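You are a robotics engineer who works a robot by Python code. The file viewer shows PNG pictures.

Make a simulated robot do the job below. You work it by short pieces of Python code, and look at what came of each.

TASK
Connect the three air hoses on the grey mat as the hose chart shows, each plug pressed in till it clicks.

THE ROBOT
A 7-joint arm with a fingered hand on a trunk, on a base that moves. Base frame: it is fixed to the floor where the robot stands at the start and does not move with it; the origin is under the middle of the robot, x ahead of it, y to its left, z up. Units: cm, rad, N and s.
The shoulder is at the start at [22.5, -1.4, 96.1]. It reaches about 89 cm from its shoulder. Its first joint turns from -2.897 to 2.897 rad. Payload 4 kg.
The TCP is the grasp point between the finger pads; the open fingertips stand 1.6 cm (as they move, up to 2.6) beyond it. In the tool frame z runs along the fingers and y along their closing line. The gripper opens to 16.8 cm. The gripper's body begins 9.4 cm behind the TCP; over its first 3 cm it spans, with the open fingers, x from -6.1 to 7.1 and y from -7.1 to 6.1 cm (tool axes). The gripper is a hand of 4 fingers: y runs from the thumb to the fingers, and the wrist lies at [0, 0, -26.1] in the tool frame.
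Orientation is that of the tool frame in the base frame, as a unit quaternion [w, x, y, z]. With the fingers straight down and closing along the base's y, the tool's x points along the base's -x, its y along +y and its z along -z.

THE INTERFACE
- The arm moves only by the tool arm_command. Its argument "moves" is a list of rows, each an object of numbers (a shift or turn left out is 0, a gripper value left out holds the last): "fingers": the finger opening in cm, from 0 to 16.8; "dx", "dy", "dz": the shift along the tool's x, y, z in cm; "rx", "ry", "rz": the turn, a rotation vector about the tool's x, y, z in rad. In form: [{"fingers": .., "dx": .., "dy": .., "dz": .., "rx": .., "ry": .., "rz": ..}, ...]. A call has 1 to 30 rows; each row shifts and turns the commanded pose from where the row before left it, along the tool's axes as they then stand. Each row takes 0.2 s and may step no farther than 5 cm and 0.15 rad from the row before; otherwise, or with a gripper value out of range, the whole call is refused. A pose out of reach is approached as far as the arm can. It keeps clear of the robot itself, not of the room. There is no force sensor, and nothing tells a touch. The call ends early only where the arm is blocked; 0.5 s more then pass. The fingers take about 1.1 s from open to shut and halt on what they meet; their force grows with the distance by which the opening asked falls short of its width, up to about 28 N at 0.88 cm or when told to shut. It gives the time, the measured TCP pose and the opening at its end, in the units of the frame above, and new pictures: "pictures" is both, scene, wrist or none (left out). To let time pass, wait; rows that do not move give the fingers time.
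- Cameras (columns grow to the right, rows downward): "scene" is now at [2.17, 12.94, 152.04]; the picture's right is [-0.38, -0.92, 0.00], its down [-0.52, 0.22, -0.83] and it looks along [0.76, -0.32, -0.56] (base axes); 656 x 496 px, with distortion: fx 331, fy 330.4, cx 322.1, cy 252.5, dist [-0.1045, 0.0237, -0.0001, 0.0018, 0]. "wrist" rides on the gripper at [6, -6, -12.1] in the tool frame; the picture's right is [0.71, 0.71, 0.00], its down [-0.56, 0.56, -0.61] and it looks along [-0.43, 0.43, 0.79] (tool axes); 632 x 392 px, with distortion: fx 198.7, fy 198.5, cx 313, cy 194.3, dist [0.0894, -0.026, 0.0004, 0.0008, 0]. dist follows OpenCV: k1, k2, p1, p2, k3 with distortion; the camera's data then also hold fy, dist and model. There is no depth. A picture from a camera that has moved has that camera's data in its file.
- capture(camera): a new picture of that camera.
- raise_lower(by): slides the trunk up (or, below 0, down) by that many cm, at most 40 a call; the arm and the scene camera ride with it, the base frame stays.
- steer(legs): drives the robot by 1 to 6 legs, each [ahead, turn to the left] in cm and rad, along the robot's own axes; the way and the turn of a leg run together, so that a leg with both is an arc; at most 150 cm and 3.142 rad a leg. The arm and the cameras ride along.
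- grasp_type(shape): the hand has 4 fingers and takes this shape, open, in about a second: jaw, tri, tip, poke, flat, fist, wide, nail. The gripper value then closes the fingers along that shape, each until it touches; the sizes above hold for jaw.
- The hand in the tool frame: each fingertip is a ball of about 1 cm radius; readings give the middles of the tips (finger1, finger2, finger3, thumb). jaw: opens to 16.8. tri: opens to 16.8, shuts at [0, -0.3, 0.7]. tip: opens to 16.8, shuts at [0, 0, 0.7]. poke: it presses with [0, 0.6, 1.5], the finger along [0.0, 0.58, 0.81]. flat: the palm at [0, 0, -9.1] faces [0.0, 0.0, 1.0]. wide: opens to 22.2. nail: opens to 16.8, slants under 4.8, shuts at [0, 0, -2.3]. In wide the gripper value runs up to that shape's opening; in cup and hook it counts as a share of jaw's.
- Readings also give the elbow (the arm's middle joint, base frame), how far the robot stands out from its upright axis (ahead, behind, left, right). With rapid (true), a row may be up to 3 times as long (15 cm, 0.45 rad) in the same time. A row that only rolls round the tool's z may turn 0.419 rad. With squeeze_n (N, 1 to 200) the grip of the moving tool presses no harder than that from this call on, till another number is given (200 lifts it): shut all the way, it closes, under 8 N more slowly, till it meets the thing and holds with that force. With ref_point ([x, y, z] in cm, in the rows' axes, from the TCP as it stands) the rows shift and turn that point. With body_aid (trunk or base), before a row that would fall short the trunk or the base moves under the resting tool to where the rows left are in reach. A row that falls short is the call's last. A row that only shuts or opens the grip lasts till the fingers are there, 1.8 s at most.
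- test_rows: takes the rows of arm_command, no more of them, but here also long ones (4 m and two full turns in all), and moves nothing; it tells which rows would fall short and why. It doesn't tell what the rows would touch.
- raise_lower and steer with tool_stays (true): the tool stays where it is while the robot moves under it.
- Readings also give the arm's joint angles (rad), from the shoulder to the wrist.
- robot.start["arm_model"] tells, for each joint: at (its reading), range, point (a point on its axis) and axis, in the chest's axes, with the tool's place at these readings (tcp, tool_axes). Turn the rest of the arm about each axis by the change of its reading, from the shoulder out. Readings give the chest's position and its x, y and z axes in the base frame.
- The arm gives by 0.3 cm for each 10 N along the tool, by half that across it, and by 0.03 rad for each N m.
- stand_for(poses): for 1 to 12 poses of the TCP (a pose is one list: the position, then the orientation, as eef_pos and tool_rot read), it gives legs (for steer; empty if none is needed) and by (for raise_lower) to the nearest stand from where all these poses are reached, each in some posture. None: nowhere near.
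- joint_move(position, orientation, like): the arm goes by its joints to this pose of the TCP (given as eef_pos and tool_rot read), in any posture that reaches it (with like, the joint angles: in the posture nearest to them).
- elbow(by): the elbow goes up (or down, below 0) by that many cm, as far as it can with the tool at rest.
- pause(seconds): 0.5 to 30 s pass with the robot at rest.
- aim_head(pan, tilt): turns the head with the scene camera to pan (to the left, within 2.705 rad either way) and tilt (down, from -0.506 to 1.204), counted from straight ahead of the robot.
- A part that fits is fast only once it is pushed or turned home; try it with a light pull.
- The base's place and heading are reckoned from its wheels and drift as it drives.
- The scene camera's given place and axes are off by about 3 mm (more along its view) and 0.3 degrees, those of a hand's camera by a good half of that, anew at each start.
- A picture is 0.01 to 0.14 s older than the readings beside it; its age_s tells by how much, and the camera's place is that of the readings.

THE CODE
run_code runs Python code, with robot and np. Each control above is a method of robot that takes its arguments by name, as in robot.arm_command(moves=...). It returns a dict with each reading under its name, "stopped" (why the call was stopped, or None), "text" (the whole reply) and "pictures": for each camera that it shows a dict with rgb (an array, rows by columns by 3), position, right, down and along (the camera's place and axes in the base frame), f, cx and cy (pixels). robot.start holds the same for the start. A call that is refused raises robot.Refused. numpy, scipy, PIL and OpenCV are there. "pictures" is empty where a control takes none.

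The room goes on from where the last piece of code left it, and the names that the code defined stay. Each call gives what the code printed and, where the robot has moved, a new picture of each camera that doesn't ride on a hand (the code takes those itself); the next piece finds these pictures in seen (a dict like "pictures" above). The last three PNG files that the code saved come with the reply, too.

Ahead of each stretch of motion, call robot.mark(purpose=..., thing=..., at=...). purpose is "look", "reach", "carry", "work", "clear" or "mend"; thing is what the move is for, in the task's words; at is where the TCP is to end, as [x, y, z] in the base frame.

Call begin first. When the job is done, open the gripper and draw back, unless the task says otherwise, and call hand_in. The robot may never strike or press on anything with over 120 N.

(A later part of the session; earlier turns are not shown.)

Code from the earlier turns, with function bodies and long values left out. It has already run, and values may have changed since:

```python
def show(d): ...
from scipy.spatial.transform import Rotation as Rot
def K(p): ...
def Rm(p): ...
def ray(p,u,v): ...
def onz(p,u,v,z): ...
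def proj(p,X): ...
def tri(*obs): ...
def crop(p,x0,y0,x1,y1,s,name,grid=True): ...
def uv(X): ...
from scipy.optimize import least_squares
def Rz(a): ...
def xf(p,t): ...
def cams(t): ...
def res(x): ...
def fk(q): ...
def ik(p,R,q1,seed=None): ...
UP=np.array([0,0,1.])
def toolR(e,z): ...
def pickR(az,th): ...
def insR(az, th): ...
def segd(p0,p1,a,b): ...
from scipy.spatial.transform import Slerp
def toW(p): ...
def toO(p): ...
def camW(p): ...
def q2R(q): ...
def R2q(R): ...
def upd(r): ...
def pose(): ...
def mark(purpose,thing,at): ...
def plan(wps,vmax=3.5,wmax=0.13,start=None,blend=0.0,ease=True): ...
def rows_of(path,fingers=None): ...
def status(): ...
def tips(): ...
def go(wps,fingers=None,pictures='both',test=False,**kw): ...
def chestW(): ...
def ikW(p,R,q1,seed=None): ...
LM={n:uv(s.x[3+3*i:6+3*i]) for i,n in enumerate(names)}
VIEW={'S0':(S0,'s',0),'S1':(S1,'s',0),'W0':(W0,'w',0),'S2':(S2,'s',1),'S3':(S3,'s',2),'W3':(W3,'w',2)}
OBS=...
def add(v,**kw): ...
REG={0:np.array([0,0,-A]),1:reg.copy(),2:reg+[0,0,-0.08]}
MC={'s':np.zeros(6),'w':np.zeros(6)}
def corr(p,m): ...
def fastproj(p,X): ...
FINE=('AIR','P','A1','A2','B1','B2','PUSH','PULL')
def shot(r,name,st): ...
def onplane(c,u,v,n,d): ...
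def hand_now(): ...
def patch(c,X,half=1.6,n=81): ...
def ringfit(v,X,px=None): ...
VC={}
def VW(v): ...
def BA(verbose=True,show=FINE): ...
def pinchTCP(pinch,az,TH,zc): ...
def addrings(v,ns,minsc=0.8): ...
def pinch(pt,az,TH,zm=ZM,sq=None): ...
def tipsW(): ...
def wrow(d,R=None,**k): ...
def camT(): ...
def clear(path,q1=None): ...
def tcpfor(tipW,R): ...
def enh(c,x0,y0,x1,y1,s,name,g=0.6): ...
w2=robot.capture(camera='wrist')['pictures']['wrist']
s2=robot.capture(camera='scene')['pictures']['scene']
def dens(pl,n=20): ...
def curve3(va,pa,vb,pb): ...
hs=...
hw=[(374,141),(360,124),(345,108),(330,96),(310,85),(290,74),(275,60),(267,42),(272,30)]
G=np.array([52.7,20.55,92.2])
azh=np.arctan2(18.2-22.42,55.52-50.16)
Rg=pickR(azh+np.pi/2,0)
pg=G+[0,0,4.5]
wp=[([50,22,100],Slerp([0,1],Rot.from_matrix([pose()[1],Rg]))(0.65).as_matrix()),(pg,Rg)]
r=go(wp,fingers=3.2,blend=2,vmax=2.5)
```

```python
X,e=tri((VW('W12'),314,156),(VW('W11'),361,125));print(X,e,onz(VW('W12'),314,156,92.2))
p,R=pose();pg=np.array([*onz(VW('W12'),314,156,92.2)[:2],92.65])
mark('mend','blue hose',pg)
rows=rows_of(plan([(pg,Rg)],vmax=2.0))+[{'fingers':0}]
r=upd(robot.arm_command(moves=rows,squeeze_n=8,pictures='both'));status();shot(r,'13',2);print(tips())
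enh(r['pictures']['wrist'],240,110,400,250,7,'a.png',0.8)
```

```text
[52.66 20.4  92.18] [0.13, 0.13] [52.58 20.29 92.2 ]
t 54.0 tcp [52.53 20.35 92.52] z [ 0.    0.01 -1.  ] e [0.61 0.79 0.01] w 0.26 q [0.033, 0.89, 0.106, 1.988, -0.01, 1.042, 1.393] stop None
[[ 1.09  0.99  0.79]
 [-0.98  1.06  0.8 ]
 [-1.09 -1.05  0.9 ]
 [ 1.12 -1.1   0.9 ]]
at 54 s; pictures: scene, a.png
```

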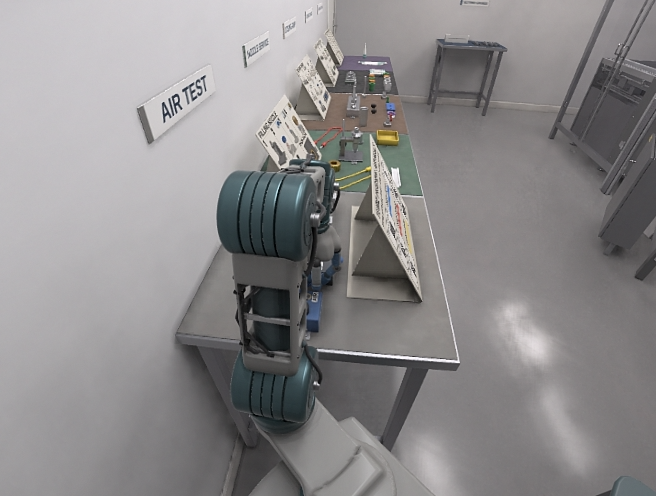

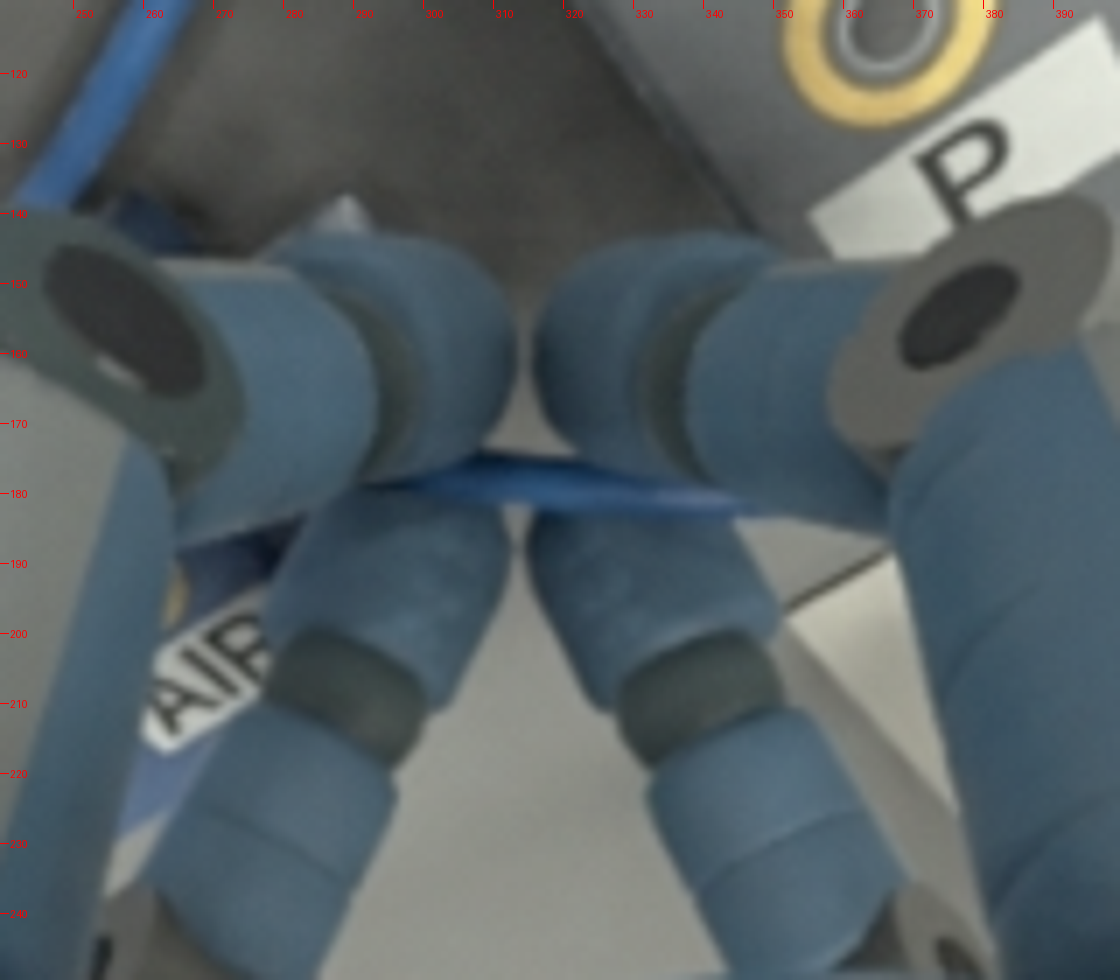

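```python
Rl=pickR(np.radians(15),np.radians(15))
wp=[([52.7,21,101],Rg),([54,30,111],Rl)]
mark('mend','blue hose',wp[-1][0])
r=go(wp,blend=2,vmax=2.2,wmax=0.09);shot(r,'14',2);print(tips())
crop(r['pictures']['wrist'],0,0,632,392,2,'a.png');crop(r['pictures']['scene'],230,170,390,340,6,'b.png')
```

```text
t 57.2 tcp [ 54.02  30.01 110.93] z [ 0.25  0.07 -0.97] e [0.93 0.24 0.26] w 0.32 q [-0.07, 0.815, -0.08, 1.58, -0.209, 1.381, 2.424] stop None
[[ 0.87  0.94  0.71]
 [-0.78  0.77  0.66]
 [-0.95 -0.93  0.83]
 [ 1.01 -1.    0.81]]
at 57 s; pictures: scene, a.png, b.png
```

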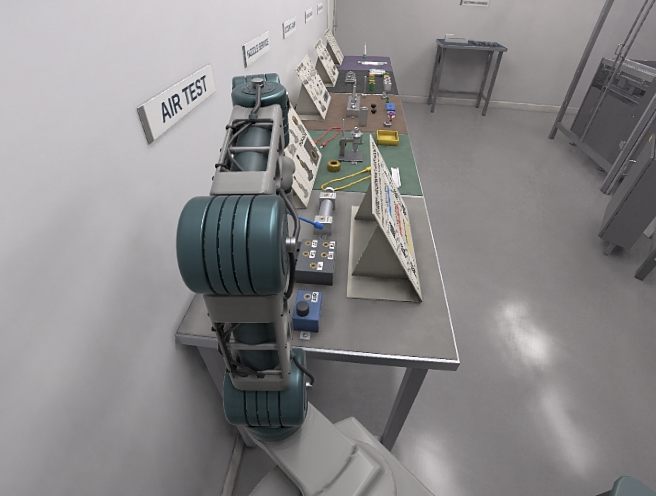

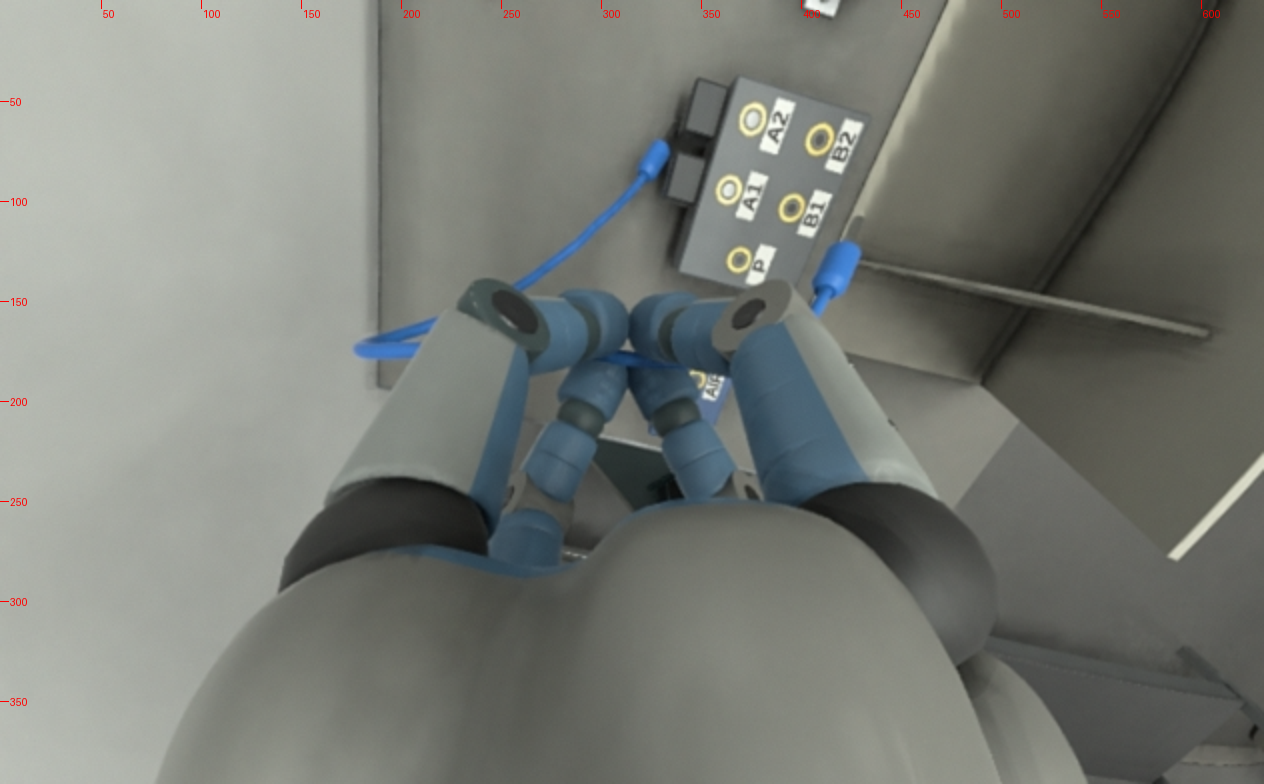

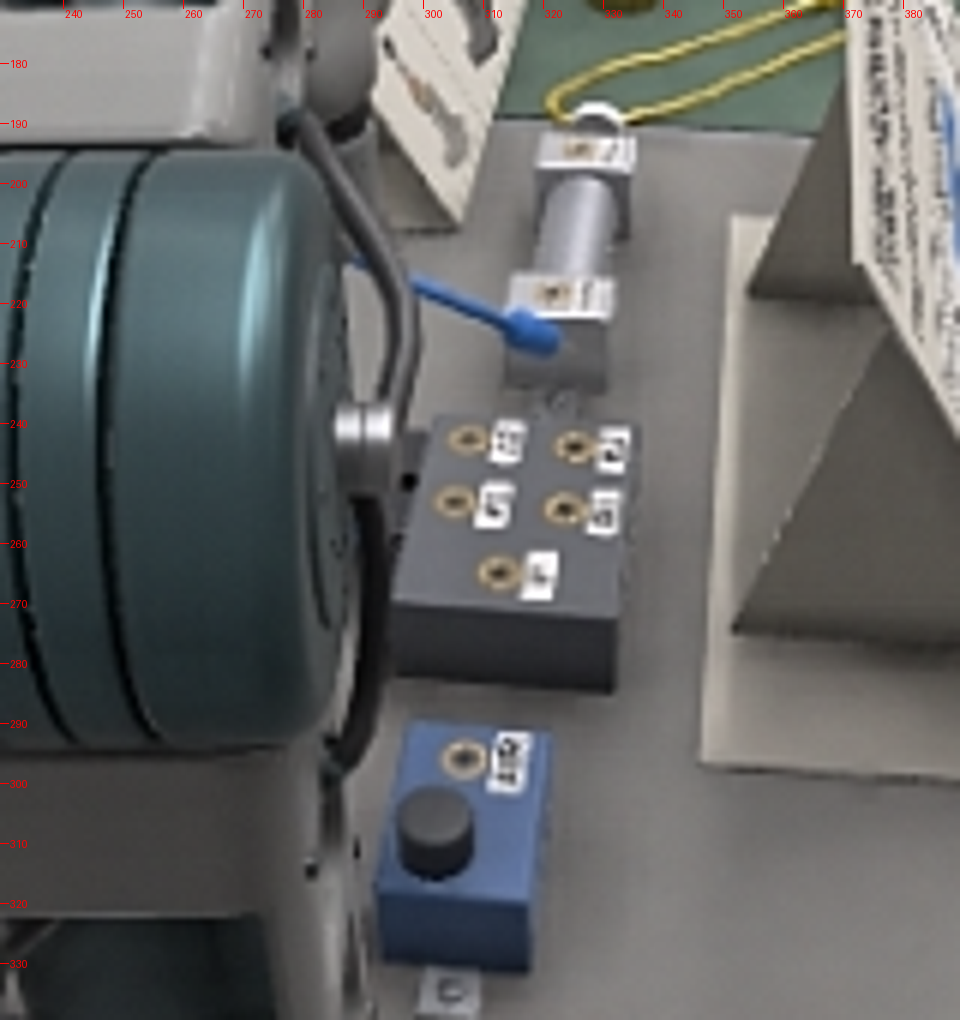

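```python
addrings('W14',['P','A1','A2','B1','B2'],0.8);addrings('S14',['AIR','P','B1','B2'],0.5)
def fixview(v,ns=FINE):
    # small pose correction of one view on the known ports
    l=[(LM[n],OBS[n][v]) for n in ns if v in OBS[n]]
    if not l: return
    p,k,st=VIEW[v];X=np.array([a for a,b in l]);px=np.array([b for a,b in l])
    f=lambda x:np.r_[((fastproj(xf(corr(p,MC[k]+x),REG[st]),X)-px)/0.3).ravel(),x/[.07,.07,.07,.002,.002,.002]]
    VC[v]=least_squares(f,np.zeros(6),x_scale=[.07]*3+[.002]*3).x
fixview('W14');fixview('S14')
w,s_=VW('W14'),VW('S14')
b=tri((w,417.5,133.5),(s_,318,224.7));rr=tri((w,412,146),(s_,314.3,223));print(b,rr)
t=tri((w,429,108),(s_,325.5,228));print(t)
crop(w,390,95,450,165,14,'a.png');crop(s_,295,205,345,245,20,'b.png')
print(onz(w,326,79,88),onz(w,326,79,89),onz(w,326,79,90))
```

```text
P [369.17 129.56] [-0.25  0.39] 0.95
A1 [363.98  94.62] [-0.29  0.21] 0.96
A2 [375.88  59.31] [-0.14  0.01] 0.96
B1 [395.4  103.57] [0.03 0.13] 0.96
B2 [409.35  69.4 ] [0.1  0.09] 0.96
AIR [307.13 296.09] [0.01 0.24] 0.52
P [312.9  265.05] [0.03 0.13] 0.62
B1 [323.75 254.44] [0.04 0.02] 0.61
B2 [325.41 244.07] [0.03 0.09] 0.59
(array([ 59.03,  20.5 , 103.86]), [0.0, 0.0]) (array([ 57.82,  21.18, 105.22]), [0.04, 0.04])
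(array([ 61.8 ,  19.02, 100.86]), [0.04, 0.04])
[63.3  30.43 88.  ] [63.17 30.45 89.  ] [63.05 30.47 90.  ]
at 57 s; pictures: a.png, b.png
```

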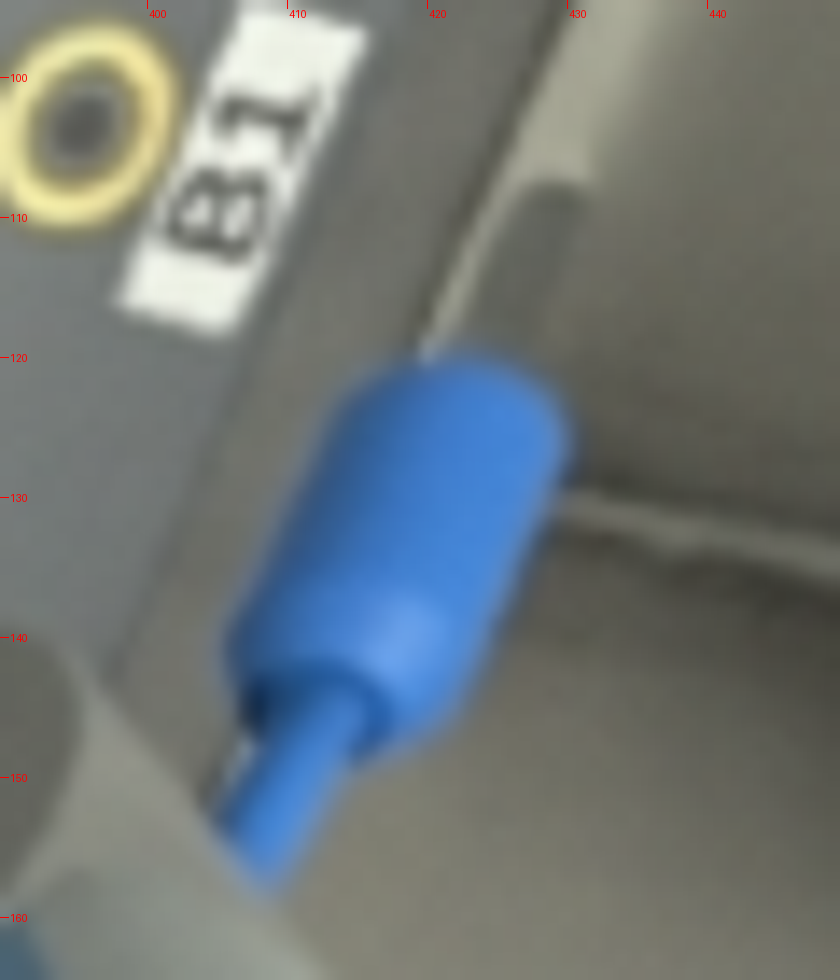

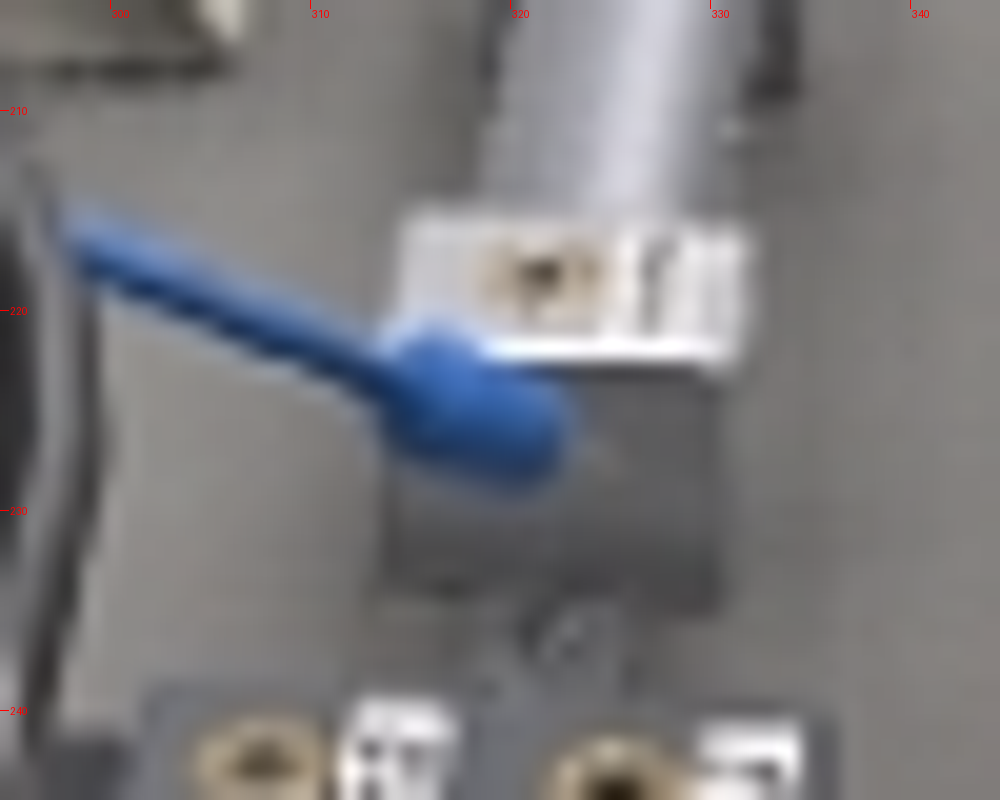

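```python
wp=[([52,34,118],pickR(np.radians(15),np.radians(35))),([58,35,126],pickR(np.radians(15),np.radians(50)))]
mark('mend','blue hose',wp[-1][0])
go(wp,blend=2,vmax=2.2,wmax=0.09,test=True)
r=go(wp,blend=2,vmax=2.2,wmax=0.09);shot(r,'15',2);print(tips())
crop(r['pictures']['wrist'],0,0,632,392,2,'a.png')
```

```text
10 every row is in reach
fingertips at the last pose, as now bent (base frame): [[68.5, 3.0, 126.3], [67.5, 3.3, 125.0], [67.8, 4.9, 124.8], [69.1, 4.7, 126.3]]
t 59.7 tcp [ 57.91  35.11 126.08] z [ 0.74  0.2  -0.64] e [0.62 0.17 0.77] w 0.32 q [-0.223, 0.874, -0.246, 1.496, -0.07, 1.019, 2.379] stop None
[[ 0.87  0.94  0.71]
 [-0.78  0.77  0.66]
 [-0.95 -0.93  0.83]
 [ 1.01 -1.    0.81]]
at 60 s; pictures: scene, a.png
```

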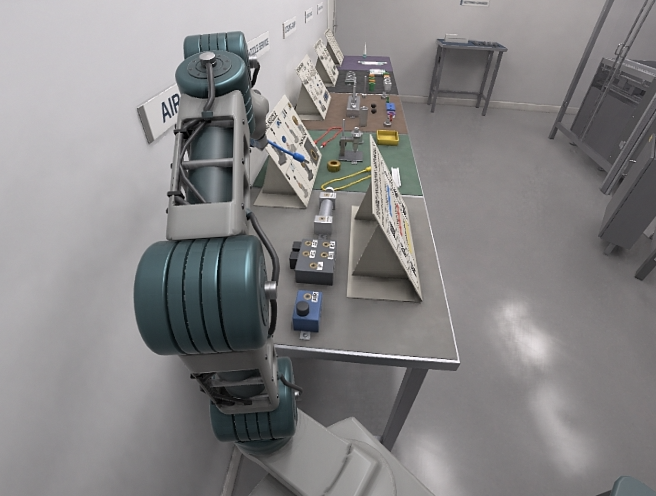

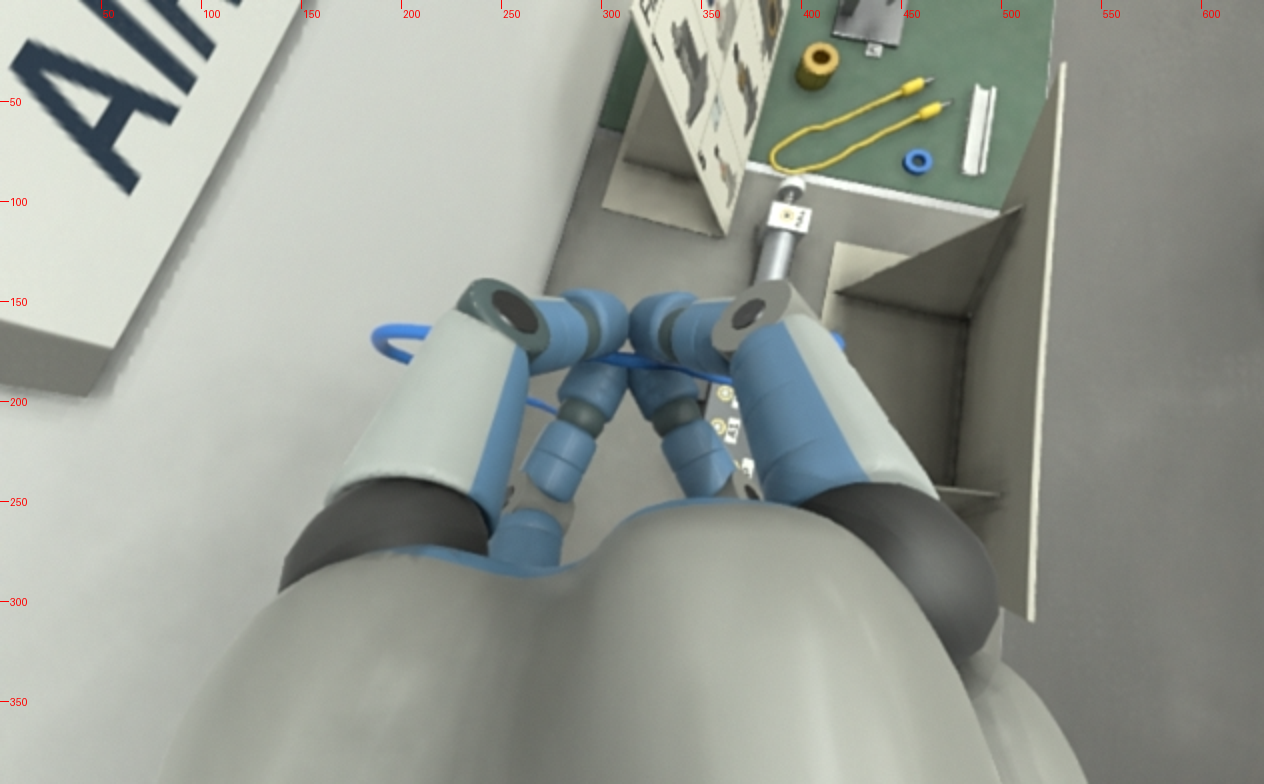

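```python
def rollR(R,a): return R@Rot.from_rotvec([0,0,a]).as_matrix()
dg=np.radians
wp=[([70,35,118],rollR(pickR(dg(12),dg(45)),dg(-25))),([71,37.5,105],rollR(pickR(dg(12),dg(22)),dg(-52)))]
mark('mend','blue hose',wp[-1][0])
go(wp,blend=2,vmax=2.0,wmax=0.09,test=True)
r=go(wp,blend=2,vmax=2.0,wmax=0.09);shot(r,'16',2);print(tips())
crop(r['pictures']['wrist'],0,0,632,392,2,'a.png');crop(r['pictures']['scene'],200,160,360,330,6,'b.png')
```

```text
16 every row is in reach
fingertips at the last pose, as now bent (base frame): [[81.7, -0.1, 104.8], [80.4, -1.0, 104.4], [79.4, 0.2, 103.7], [80.8, 1.4, 104.2]]
t 63.5 tcp [ 71.08  37.45 105.  ] z [ 0.37  0.08 -0.93] e [0.4  0.89 0.23] w 0.32 q [-0.024, 0.583, 0.51, 1.054, 0.093, 1.192, 1.45] stop None
[[ 0.87  0.94  0.71]
 [-0.78  0.77  0.66]
 [-0.95 -0.93  0.83]
 [ 1.01 -1.    0.81]]
at 63 s; pictures: scene, a.png, b.png
```

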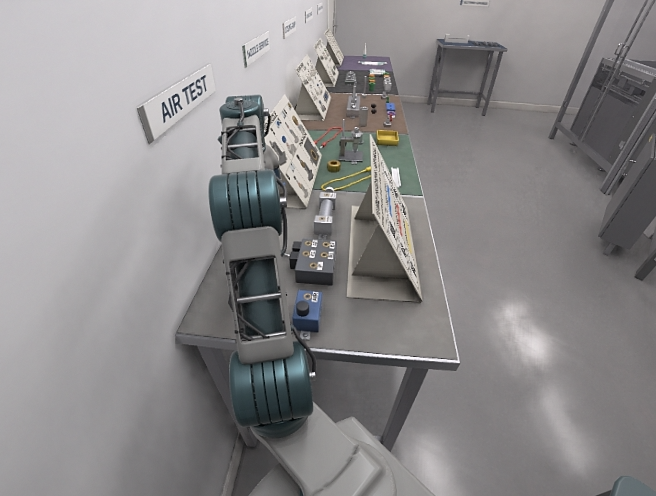

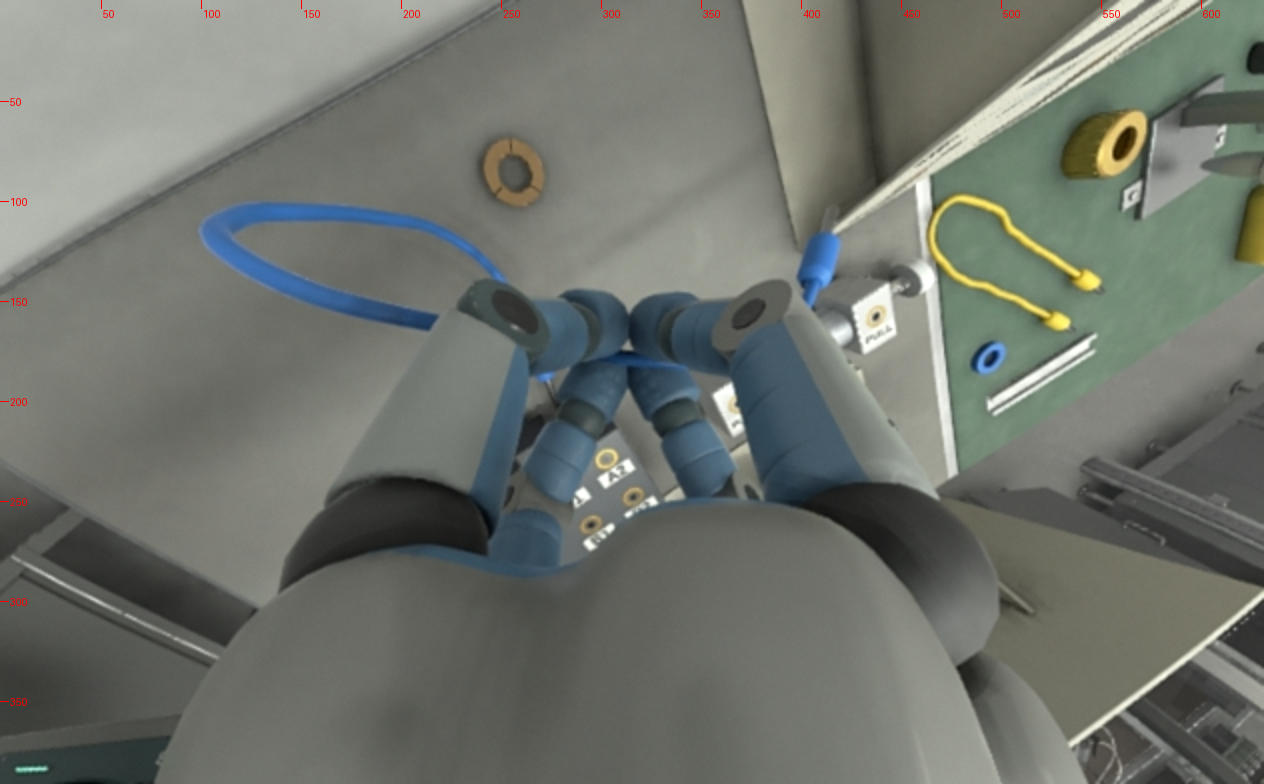

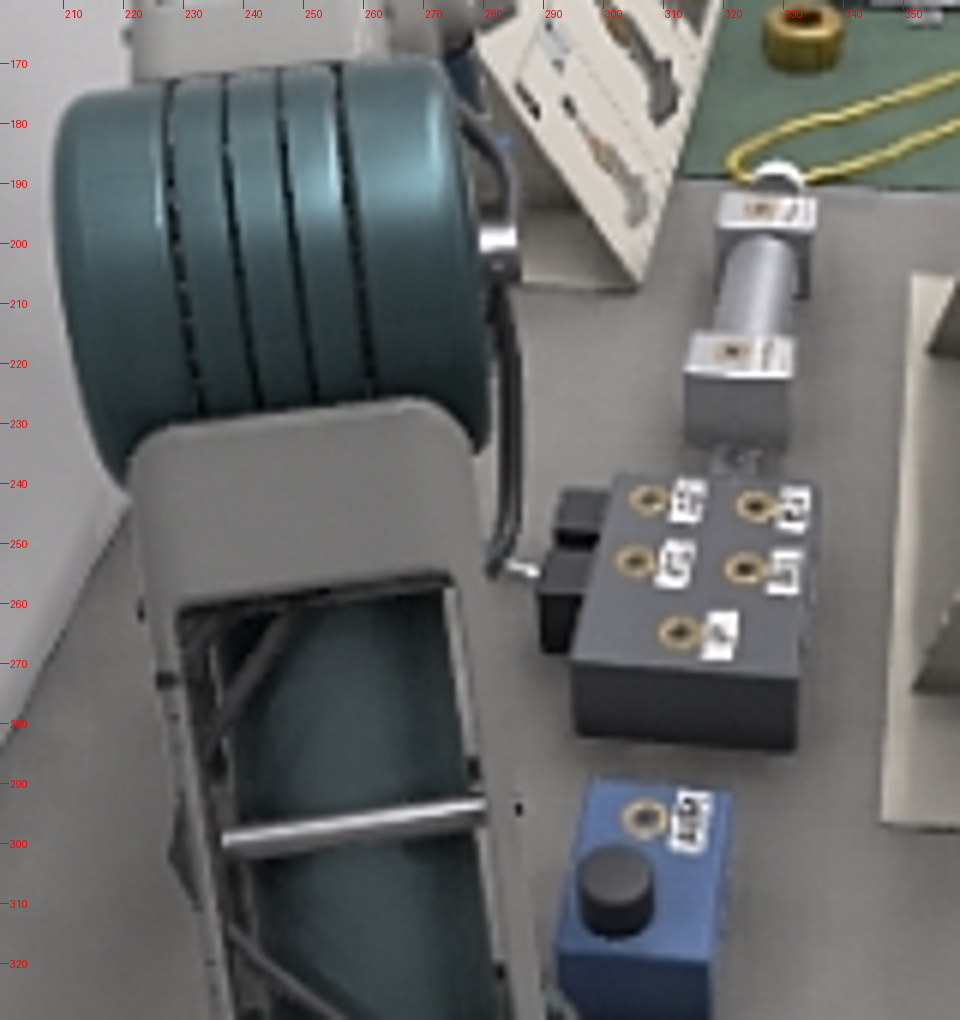

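```python
w,s_=VW('W16'),VW('S16')
print('tip1',tri((w,277.5,203),(s_,289,255.3)))
def atdepth(c,u,v,dep):
    o,d=ray(c,u,v);return o+d*dep/(d@c['along'])
for px,dep in[((200,158),15),((140,145),13.5),((105,118),13),((130,105),14),((170,105),17),((210,111),20),((248,137),25),((272,186),30)]: print(px,atdepth(w,*px,dep))
for dep in(22,24,26):print('plug2',atdepth(w,408,131,dep),atdepth(w,416,103,dep+3))
crop(w,90,80,310,220,5,'a.png');crop(w,240,160,320,230,12,'b.png')
```

```text
tip1 (array([65.39, 29.53, 87.62]), [0.31, 0.31])
(200, 158) [ 64.97  42.48 101.72]
(140, 145) [ 62.76  44.89 101.98]
(105, 118) [ 62.2   46.98 101.36]
(130, 105) [ 63.43  47.16 100.18]
(170, 105) [64.7  46.51 97.17]
(210, 111) [66.67 44.93 94.72]
(248, 137) [68.02 40.84 91.34]
(272, 186) [66.69 33.17 89.8 ]
plug2 [83.16 33.82 99.45] [87.49 34.54 95.84]
plug2 [84.37 32.89 97.74] [88.9  33.78 94.04]
plug2 [85.58 31.97 96.02] [90.31 33.03 92.25]
at 63 s; pictures: a.png, b.png
```

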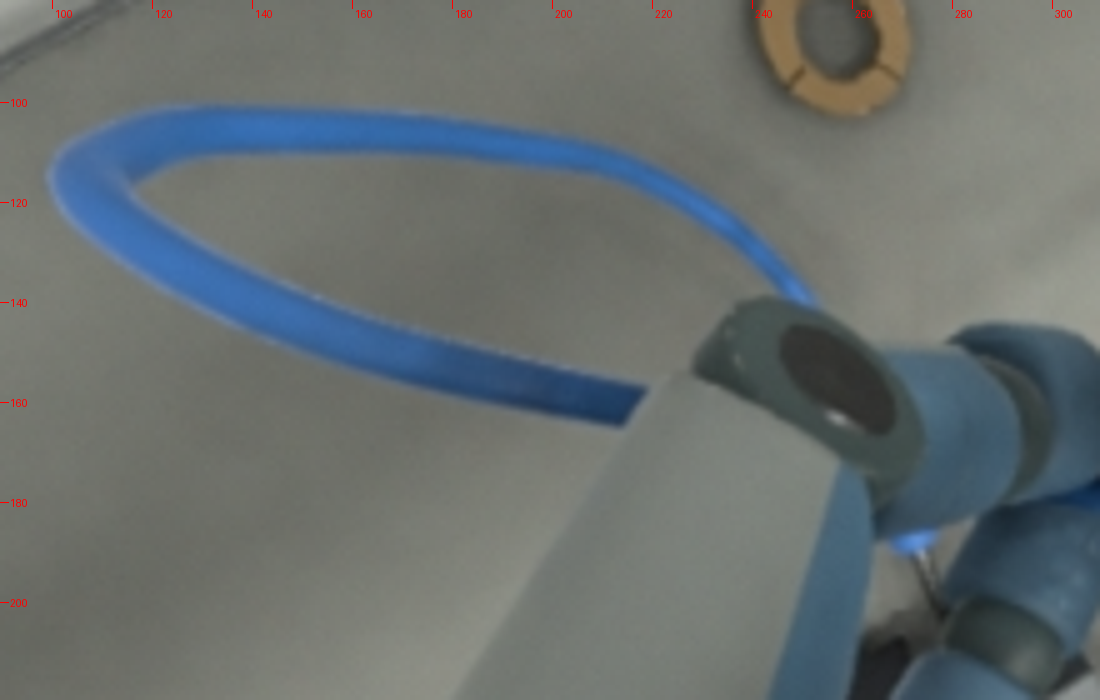

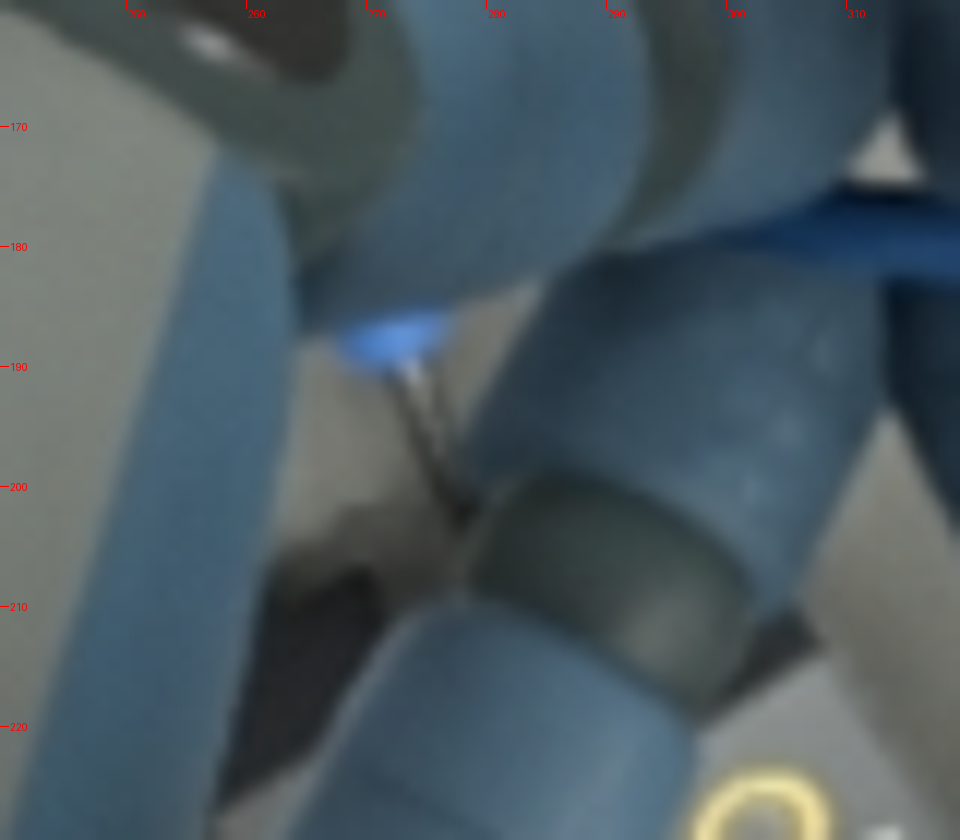

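```python
wp=[([65,39,119],rollR(pickR(dg(15),dg(34)),dg(-60)))]
mark('mend','blue hose',wp[-1][0])
go(wp,blend=2,vmax=2.0,wmax=0.09,test=True)
r=go(wp,blend=2,vmax=2.0,wmax=0.09);shot(r,'17',2);print(tips())
crop(r['pictures']['wrist'],0,0,632,392,2,'a.png');crop(r['pictures']['scene'],200,160,360,330,6,'b.png')
```

```text
10 every row is in reach
fingertips at the last pose, as now bent (base frame): [[77.1, 4.3, 119.0], [76.1, 3.1, 118.6], [75.0, 4.1, 117.6], [76.1, 5.5, 118.1]]
t 66.0 tcp [ 65.04  38.84 118.96] z [ 0.54  0.14 -0.83] e [0.18 0.94 0.28] w 0.32 q [-0.14, 0.63, 0.227, 1.047, 0.218, 1.274, 1.19] stop None
[[ 0.87  0.94  0.71]
 [-0.78  0.77  0.66]
 [-0.95 -0.93  0.83]
 [ 1.01 -1.    0.81]]
at 66 s; pictures: scene, a.png, b.png
```

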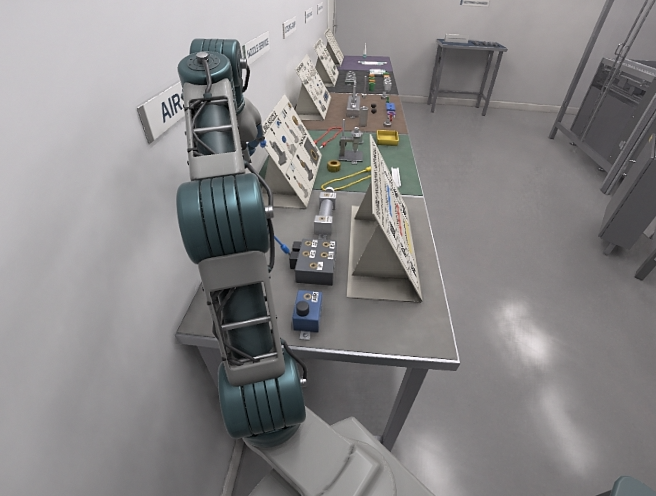

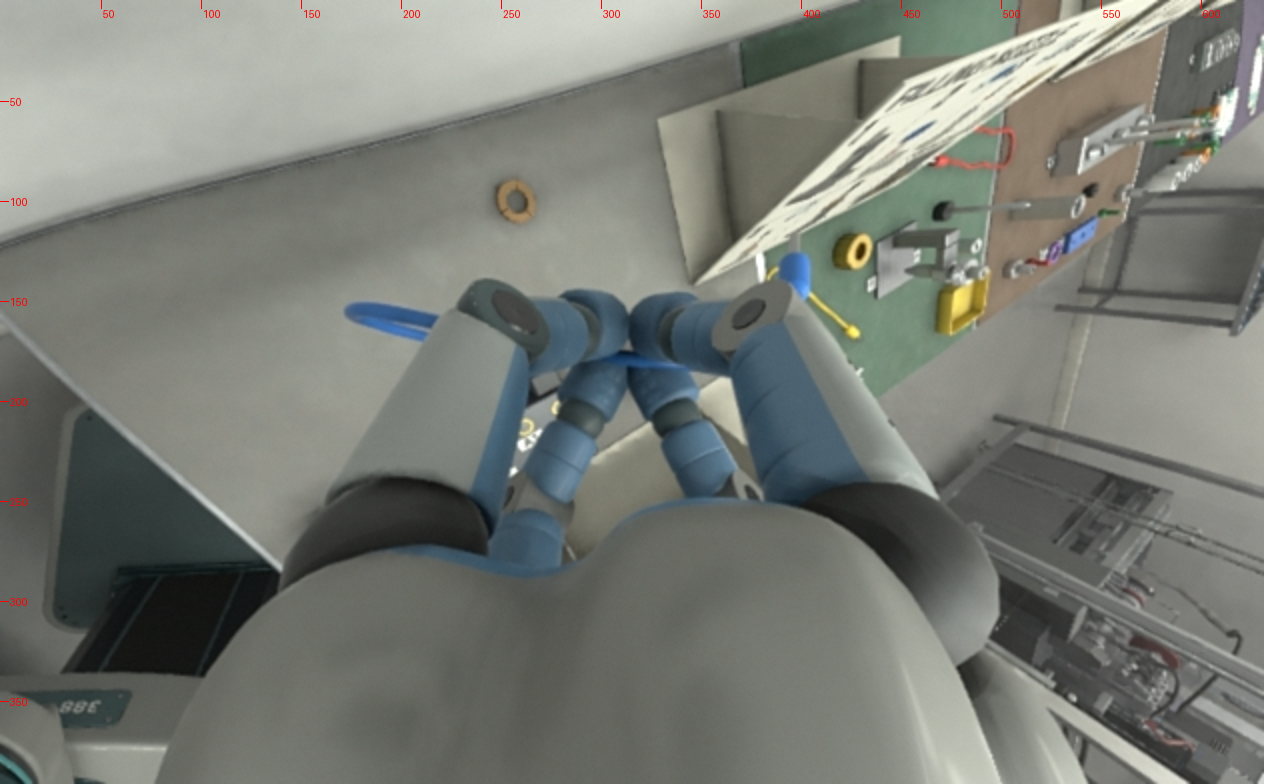

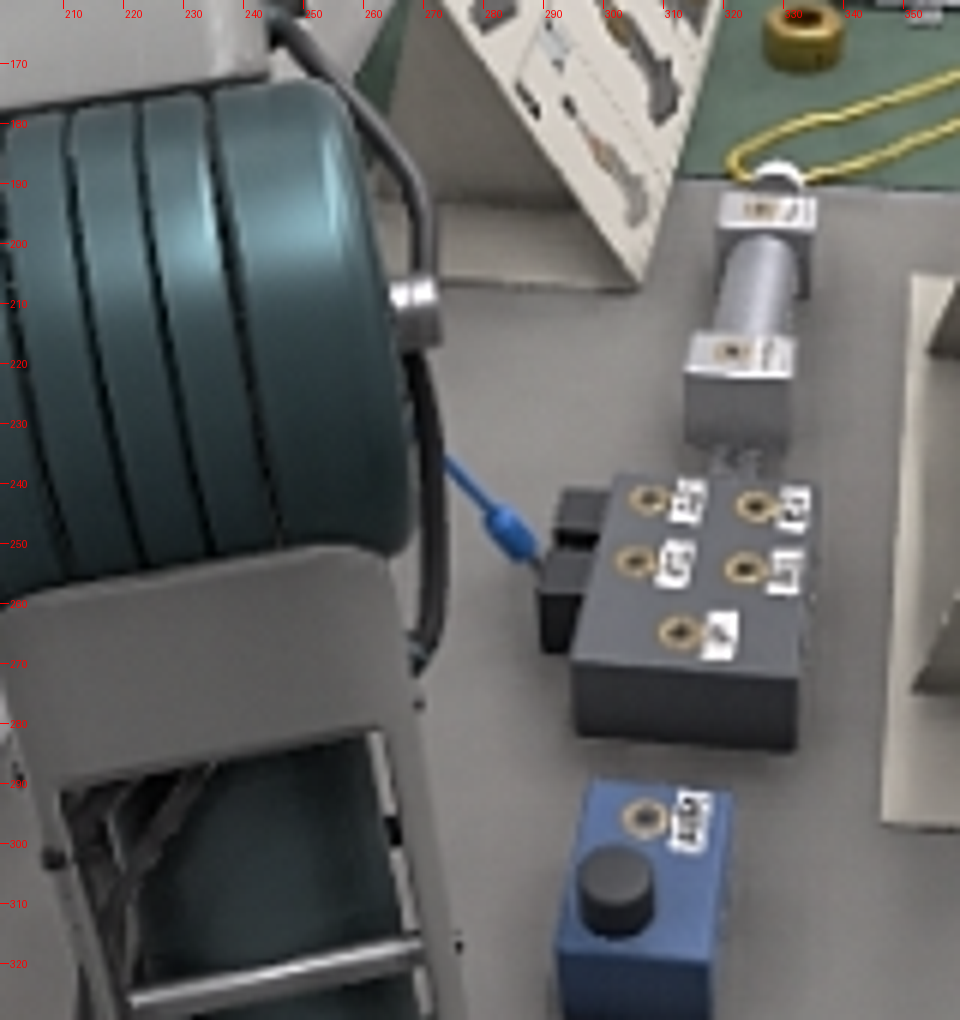

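```python
mark('mend','blue hose',[65,39,125])
r=upd(robot.raise_lower(by=6.3));status()
def snap(name,st):
    for c,k in(('wrist','w'),('scene','s')): VIEW[k.upper()+name]=(robot.capture(camera=c)['pictures'][c],k,st)
    return VW('W'+name),VW('S'+name)
w,s_=snap('18',2)
crop(w,0,0,632,392,2,'a.png');crop(s_,200,160,360,330,6,'b.png')
```

```text
t 67.3 tcp [ 65.14  38.95 125.29] z [ 0.54  0.14 -0.83] e [0.18 0.94 0.28] w 0.32 q [-0.155, 0.656, 0.23, 1.042, 0.199, 1.274, 1.201] stop None
at 67 s; pictures: scene, a.png, b.png
```

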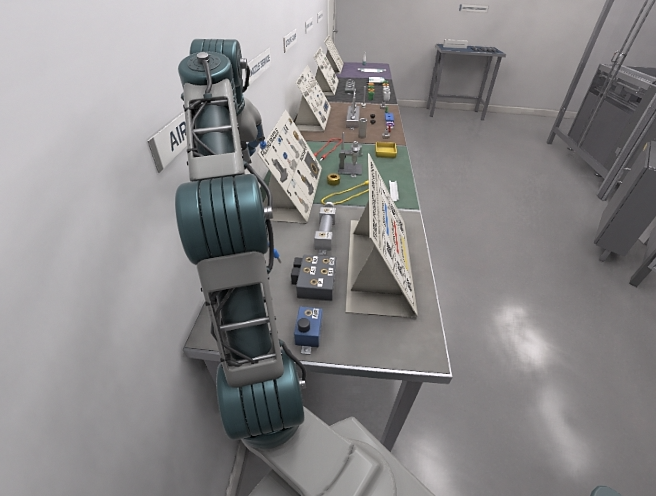

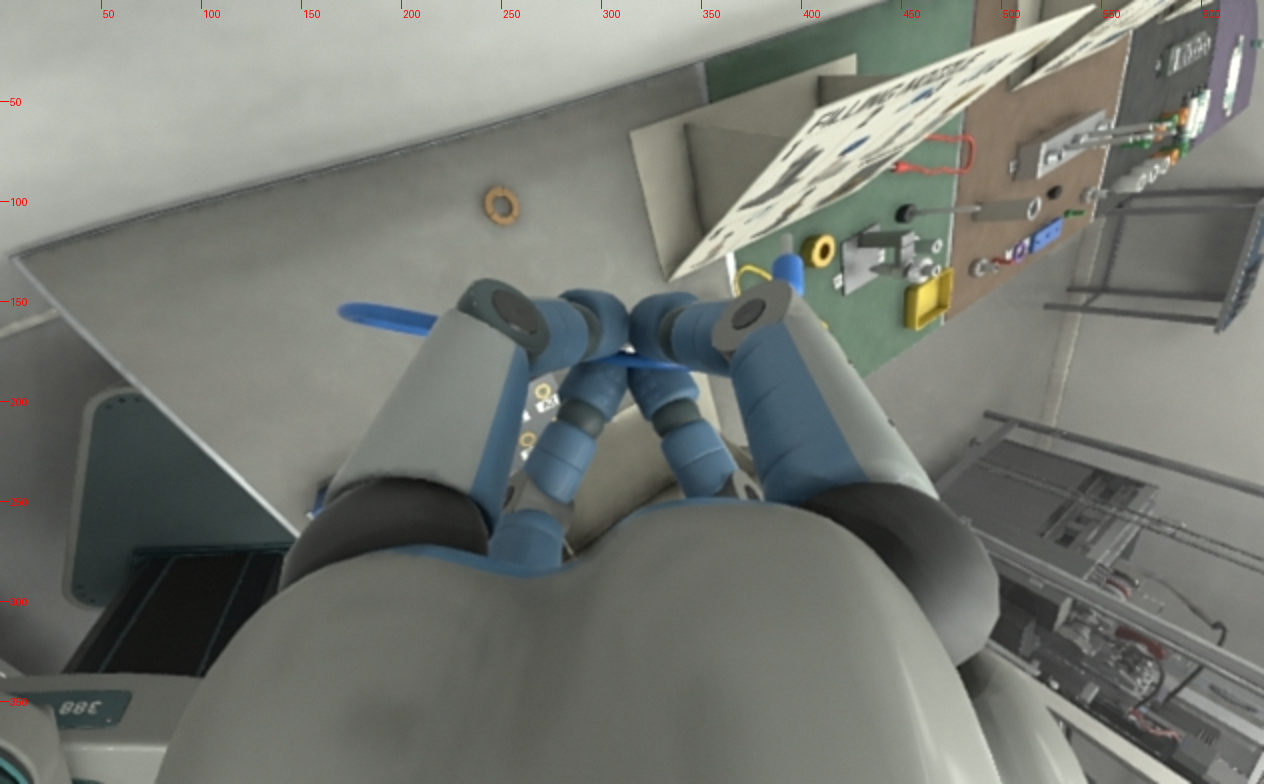

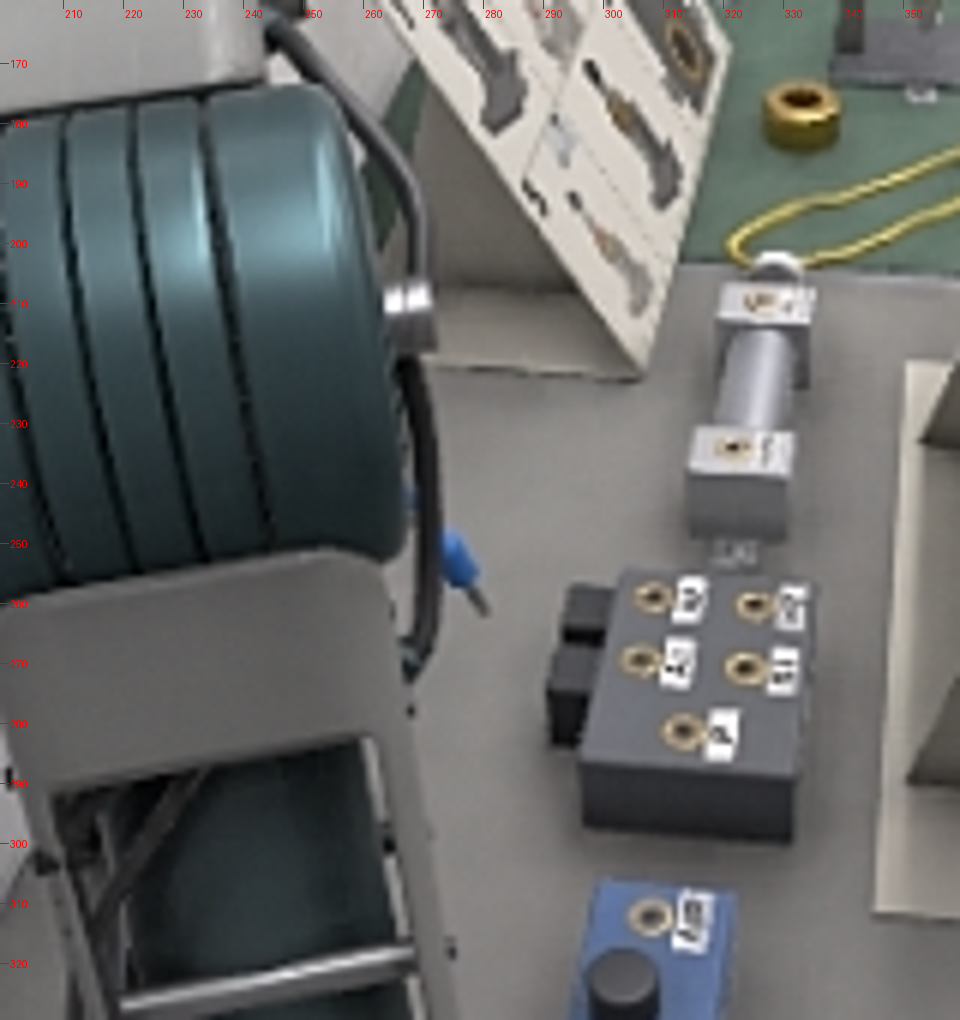

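```python
def archR(az,pitch):
    h=np.array([np.cos(az),np.sin(az),0]);z=h*np.cos(pitch)-UP*np.sin(pitch);w=-h*np.sin(pitch)-UP*np.cos(pitch);return toolR(np.cross(w,z),z)
O1=archR(dg(-25),dg(35))
Rm_=rollR(pickR(dg(-5),dg(45)),dg(-170))
wp=[([59,33,126],Rm_),([53,28,120],O1)]
clear(plan(wp,blend=2,vmax=2,wmax=0.11)[::4]);go(wp,blend=2,vmax=2,wmax=0.12,test=True)
```

```text
[ 65.14  38.95 125.29] q [-0.15  0.66  0.23  1.04  0.19  1.27  1.21] J5 [ 43.99  34.12 144.79] J6 [ 51.07  35.25 146.93] rear [-0.54 -0.66  0.52]
[ 63.82  37.67 125.44] q [-0.15  0.53  0.24  1.    0.7   1.27  0.47] J5 [ 42.37  37.51 145.27] J6 [ 49.42  35.76 147.1 ] rear [-0.41 -0.63  0.66]
[ 62.23  36.12 125.63] q [-0.15  0.44  0.18  1.09  0.94  1.17 -0.11] J5 [ 40.05  38.91 145.39] J6 [ 46.86  36.09 146.7 ] rear [-0.27 -0.51  0.81]
[ 60.63  34.58 125.81] q [-0.15  0.4   0.03  1.32  0.91  1.03 -0.44] J5 [ 36.79  38.05 144.74] J6 [ 43.86  35.8  145.75] rear [-0.19 -0.32  0.93]
[ 59.02  33.05 125.75] q [-0.15  0.36 -0.11  1.53  0.89  0.91 -0.79] J5 [ 33.76  36.79 143.76] J6 [ 40.98  34.98 144.49] rear [-0.17 -0.08  0.98]
[ 57.34  31.62 124.34] q [-0.15  0.27 -0.14  1.62  1.05  0.84 -1.24] J5 [ 32.31  37.97 142.51] J6 [ 39.43  35.68 142.86] rear [-0.15  0.23  0.96]
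[ 55.66  30.21 122.66] q [-0.15  0.17 -0.17  1.75  1.18  0.74 -1.62] J5 [ 30.56  39.18 140.37] J6 [ 37.62  36.68 140.35] rear [-0.18  0.52  0.84]
[ 53.97  28.81 120.97] q [-0.15  0.06 -0.23  1.94  1.27  0.63 -1.93] J5 [ 28.13  39.49 137.4 ] J6 [ 35.23  37.14 137.08] rear [-0.28  0.73  0.62]
29 every row is in reach
fingertips at the last pose, as now bent (base frame): [[59.3, -0.4, 118.9], [60.6, 0.5, 118.9], [61.3, -0.2, 120.3], [59.9, -1.4, 120.3]]
at 71 s; pictures: scene
```

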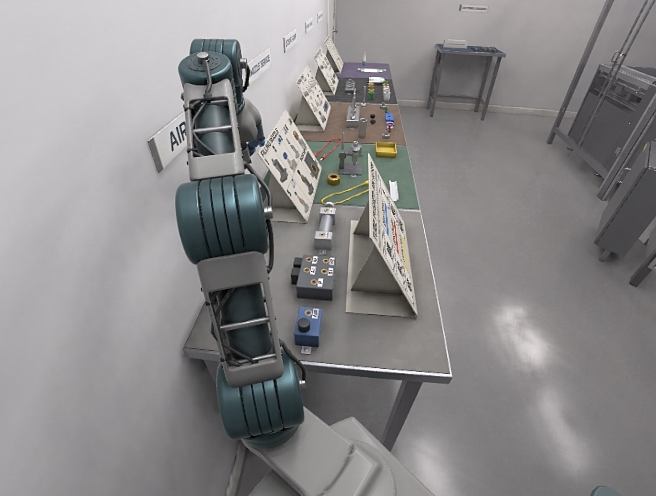

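```python
def testpath(wps):
    P=[pose()]+[(np.array(p,float),R) for p,R in wps];print(robot.test_rows(moves=rows_of(P))['text'].split('fingertips')[0])
for hd in(-25,-35,-45):
    O=archR(dg(hd),dg(35));print(hd)
    testpath([([59,33,126],Rm_),([53,28,120],O),([52,26,112],O),([49,21,107],O),([48,21,96.5],O)])
    for p in([53,28,120],[52,26,112],[49,21,107],[48,21,96.5]):
        print(p,ikW(p,O,-0.3,[-0.3,0.2,-0.2,2.0,1.2,0.6,-1.9]))
```

```text
-25
every row is in reach

[53, 28, 120] [-0.3   0.28 -0.26  2.05  1.18  0.54 -2.11]
[52, 26, 112] [-0.3   0.34 -0.3   2.4   1.    0.38 -1.81]
[49, 21, 107] None
[48, 21, 96.5] None
-35
every row is in reach

[53, 28, 120] [-0.3   0.23 -0.08  1.89  1.37  0.58 -2.07]
[52, 26, 112] [-0.3   0.27 -0.13  2.27  1.16  0.47 -1.71]
[49, 21, 107] None
[48, 21, 96.5] None
-45
every row is in reach

[53, 28, 120] None
[52, 26, 112] [-0.3   0.26  0.04  2.1   1.29  0.56 -1.67]
[49, 21, 107] [-0.3   0.32 -0.09  2.46  1.14  0.45 -1.44]
[48, 21, 96.5] None
at 75 s; pictures: scene
```

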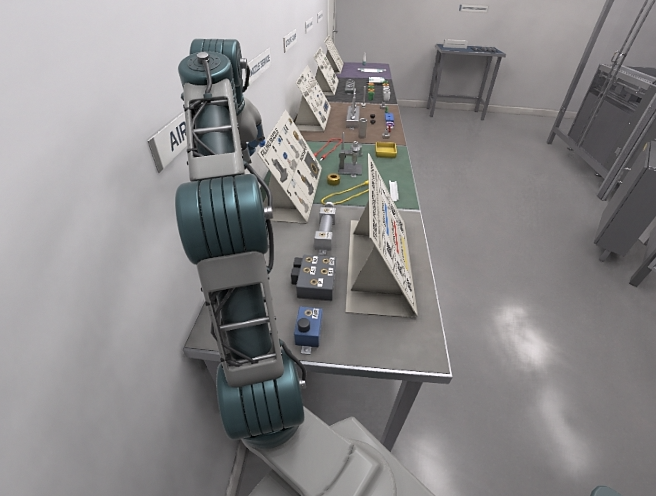

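```python
O1=archR(dg(-30),dg(35))
wp=[([59,33,126],Rm_),([53,27,120],O1)]
mark('carry','blue hose to P and AIR',wp[-1][0])
r=go(wp,blend=2,vmax=2,wmax=0.125);shot(r,'19',2);print(tips())
crop(r['pictures']['wrist'],0,0,632,392,2,'a.png');crop(r['pictures']['scene'],220,130,400,340,5,'b.png')
```

```text
t 80.7 tcp [ 52.95  27.09 119.91] z [ 0.71 -0.41 -0.58] e [-0.5  -0.87 -0.  ] w 0.32 q [-0.66, 0.869, -0.068, 1.857, 1.052, 0.517, -2.124] stop None
[[ 0.87  0.94  0.71]
 [-0.78  0.77  0.66]
 [-0.93 -0.99  0.75]
 [ 0.86 -0.91  0.76]]
at 81 s; pictures: scene, a.png, b.png
```

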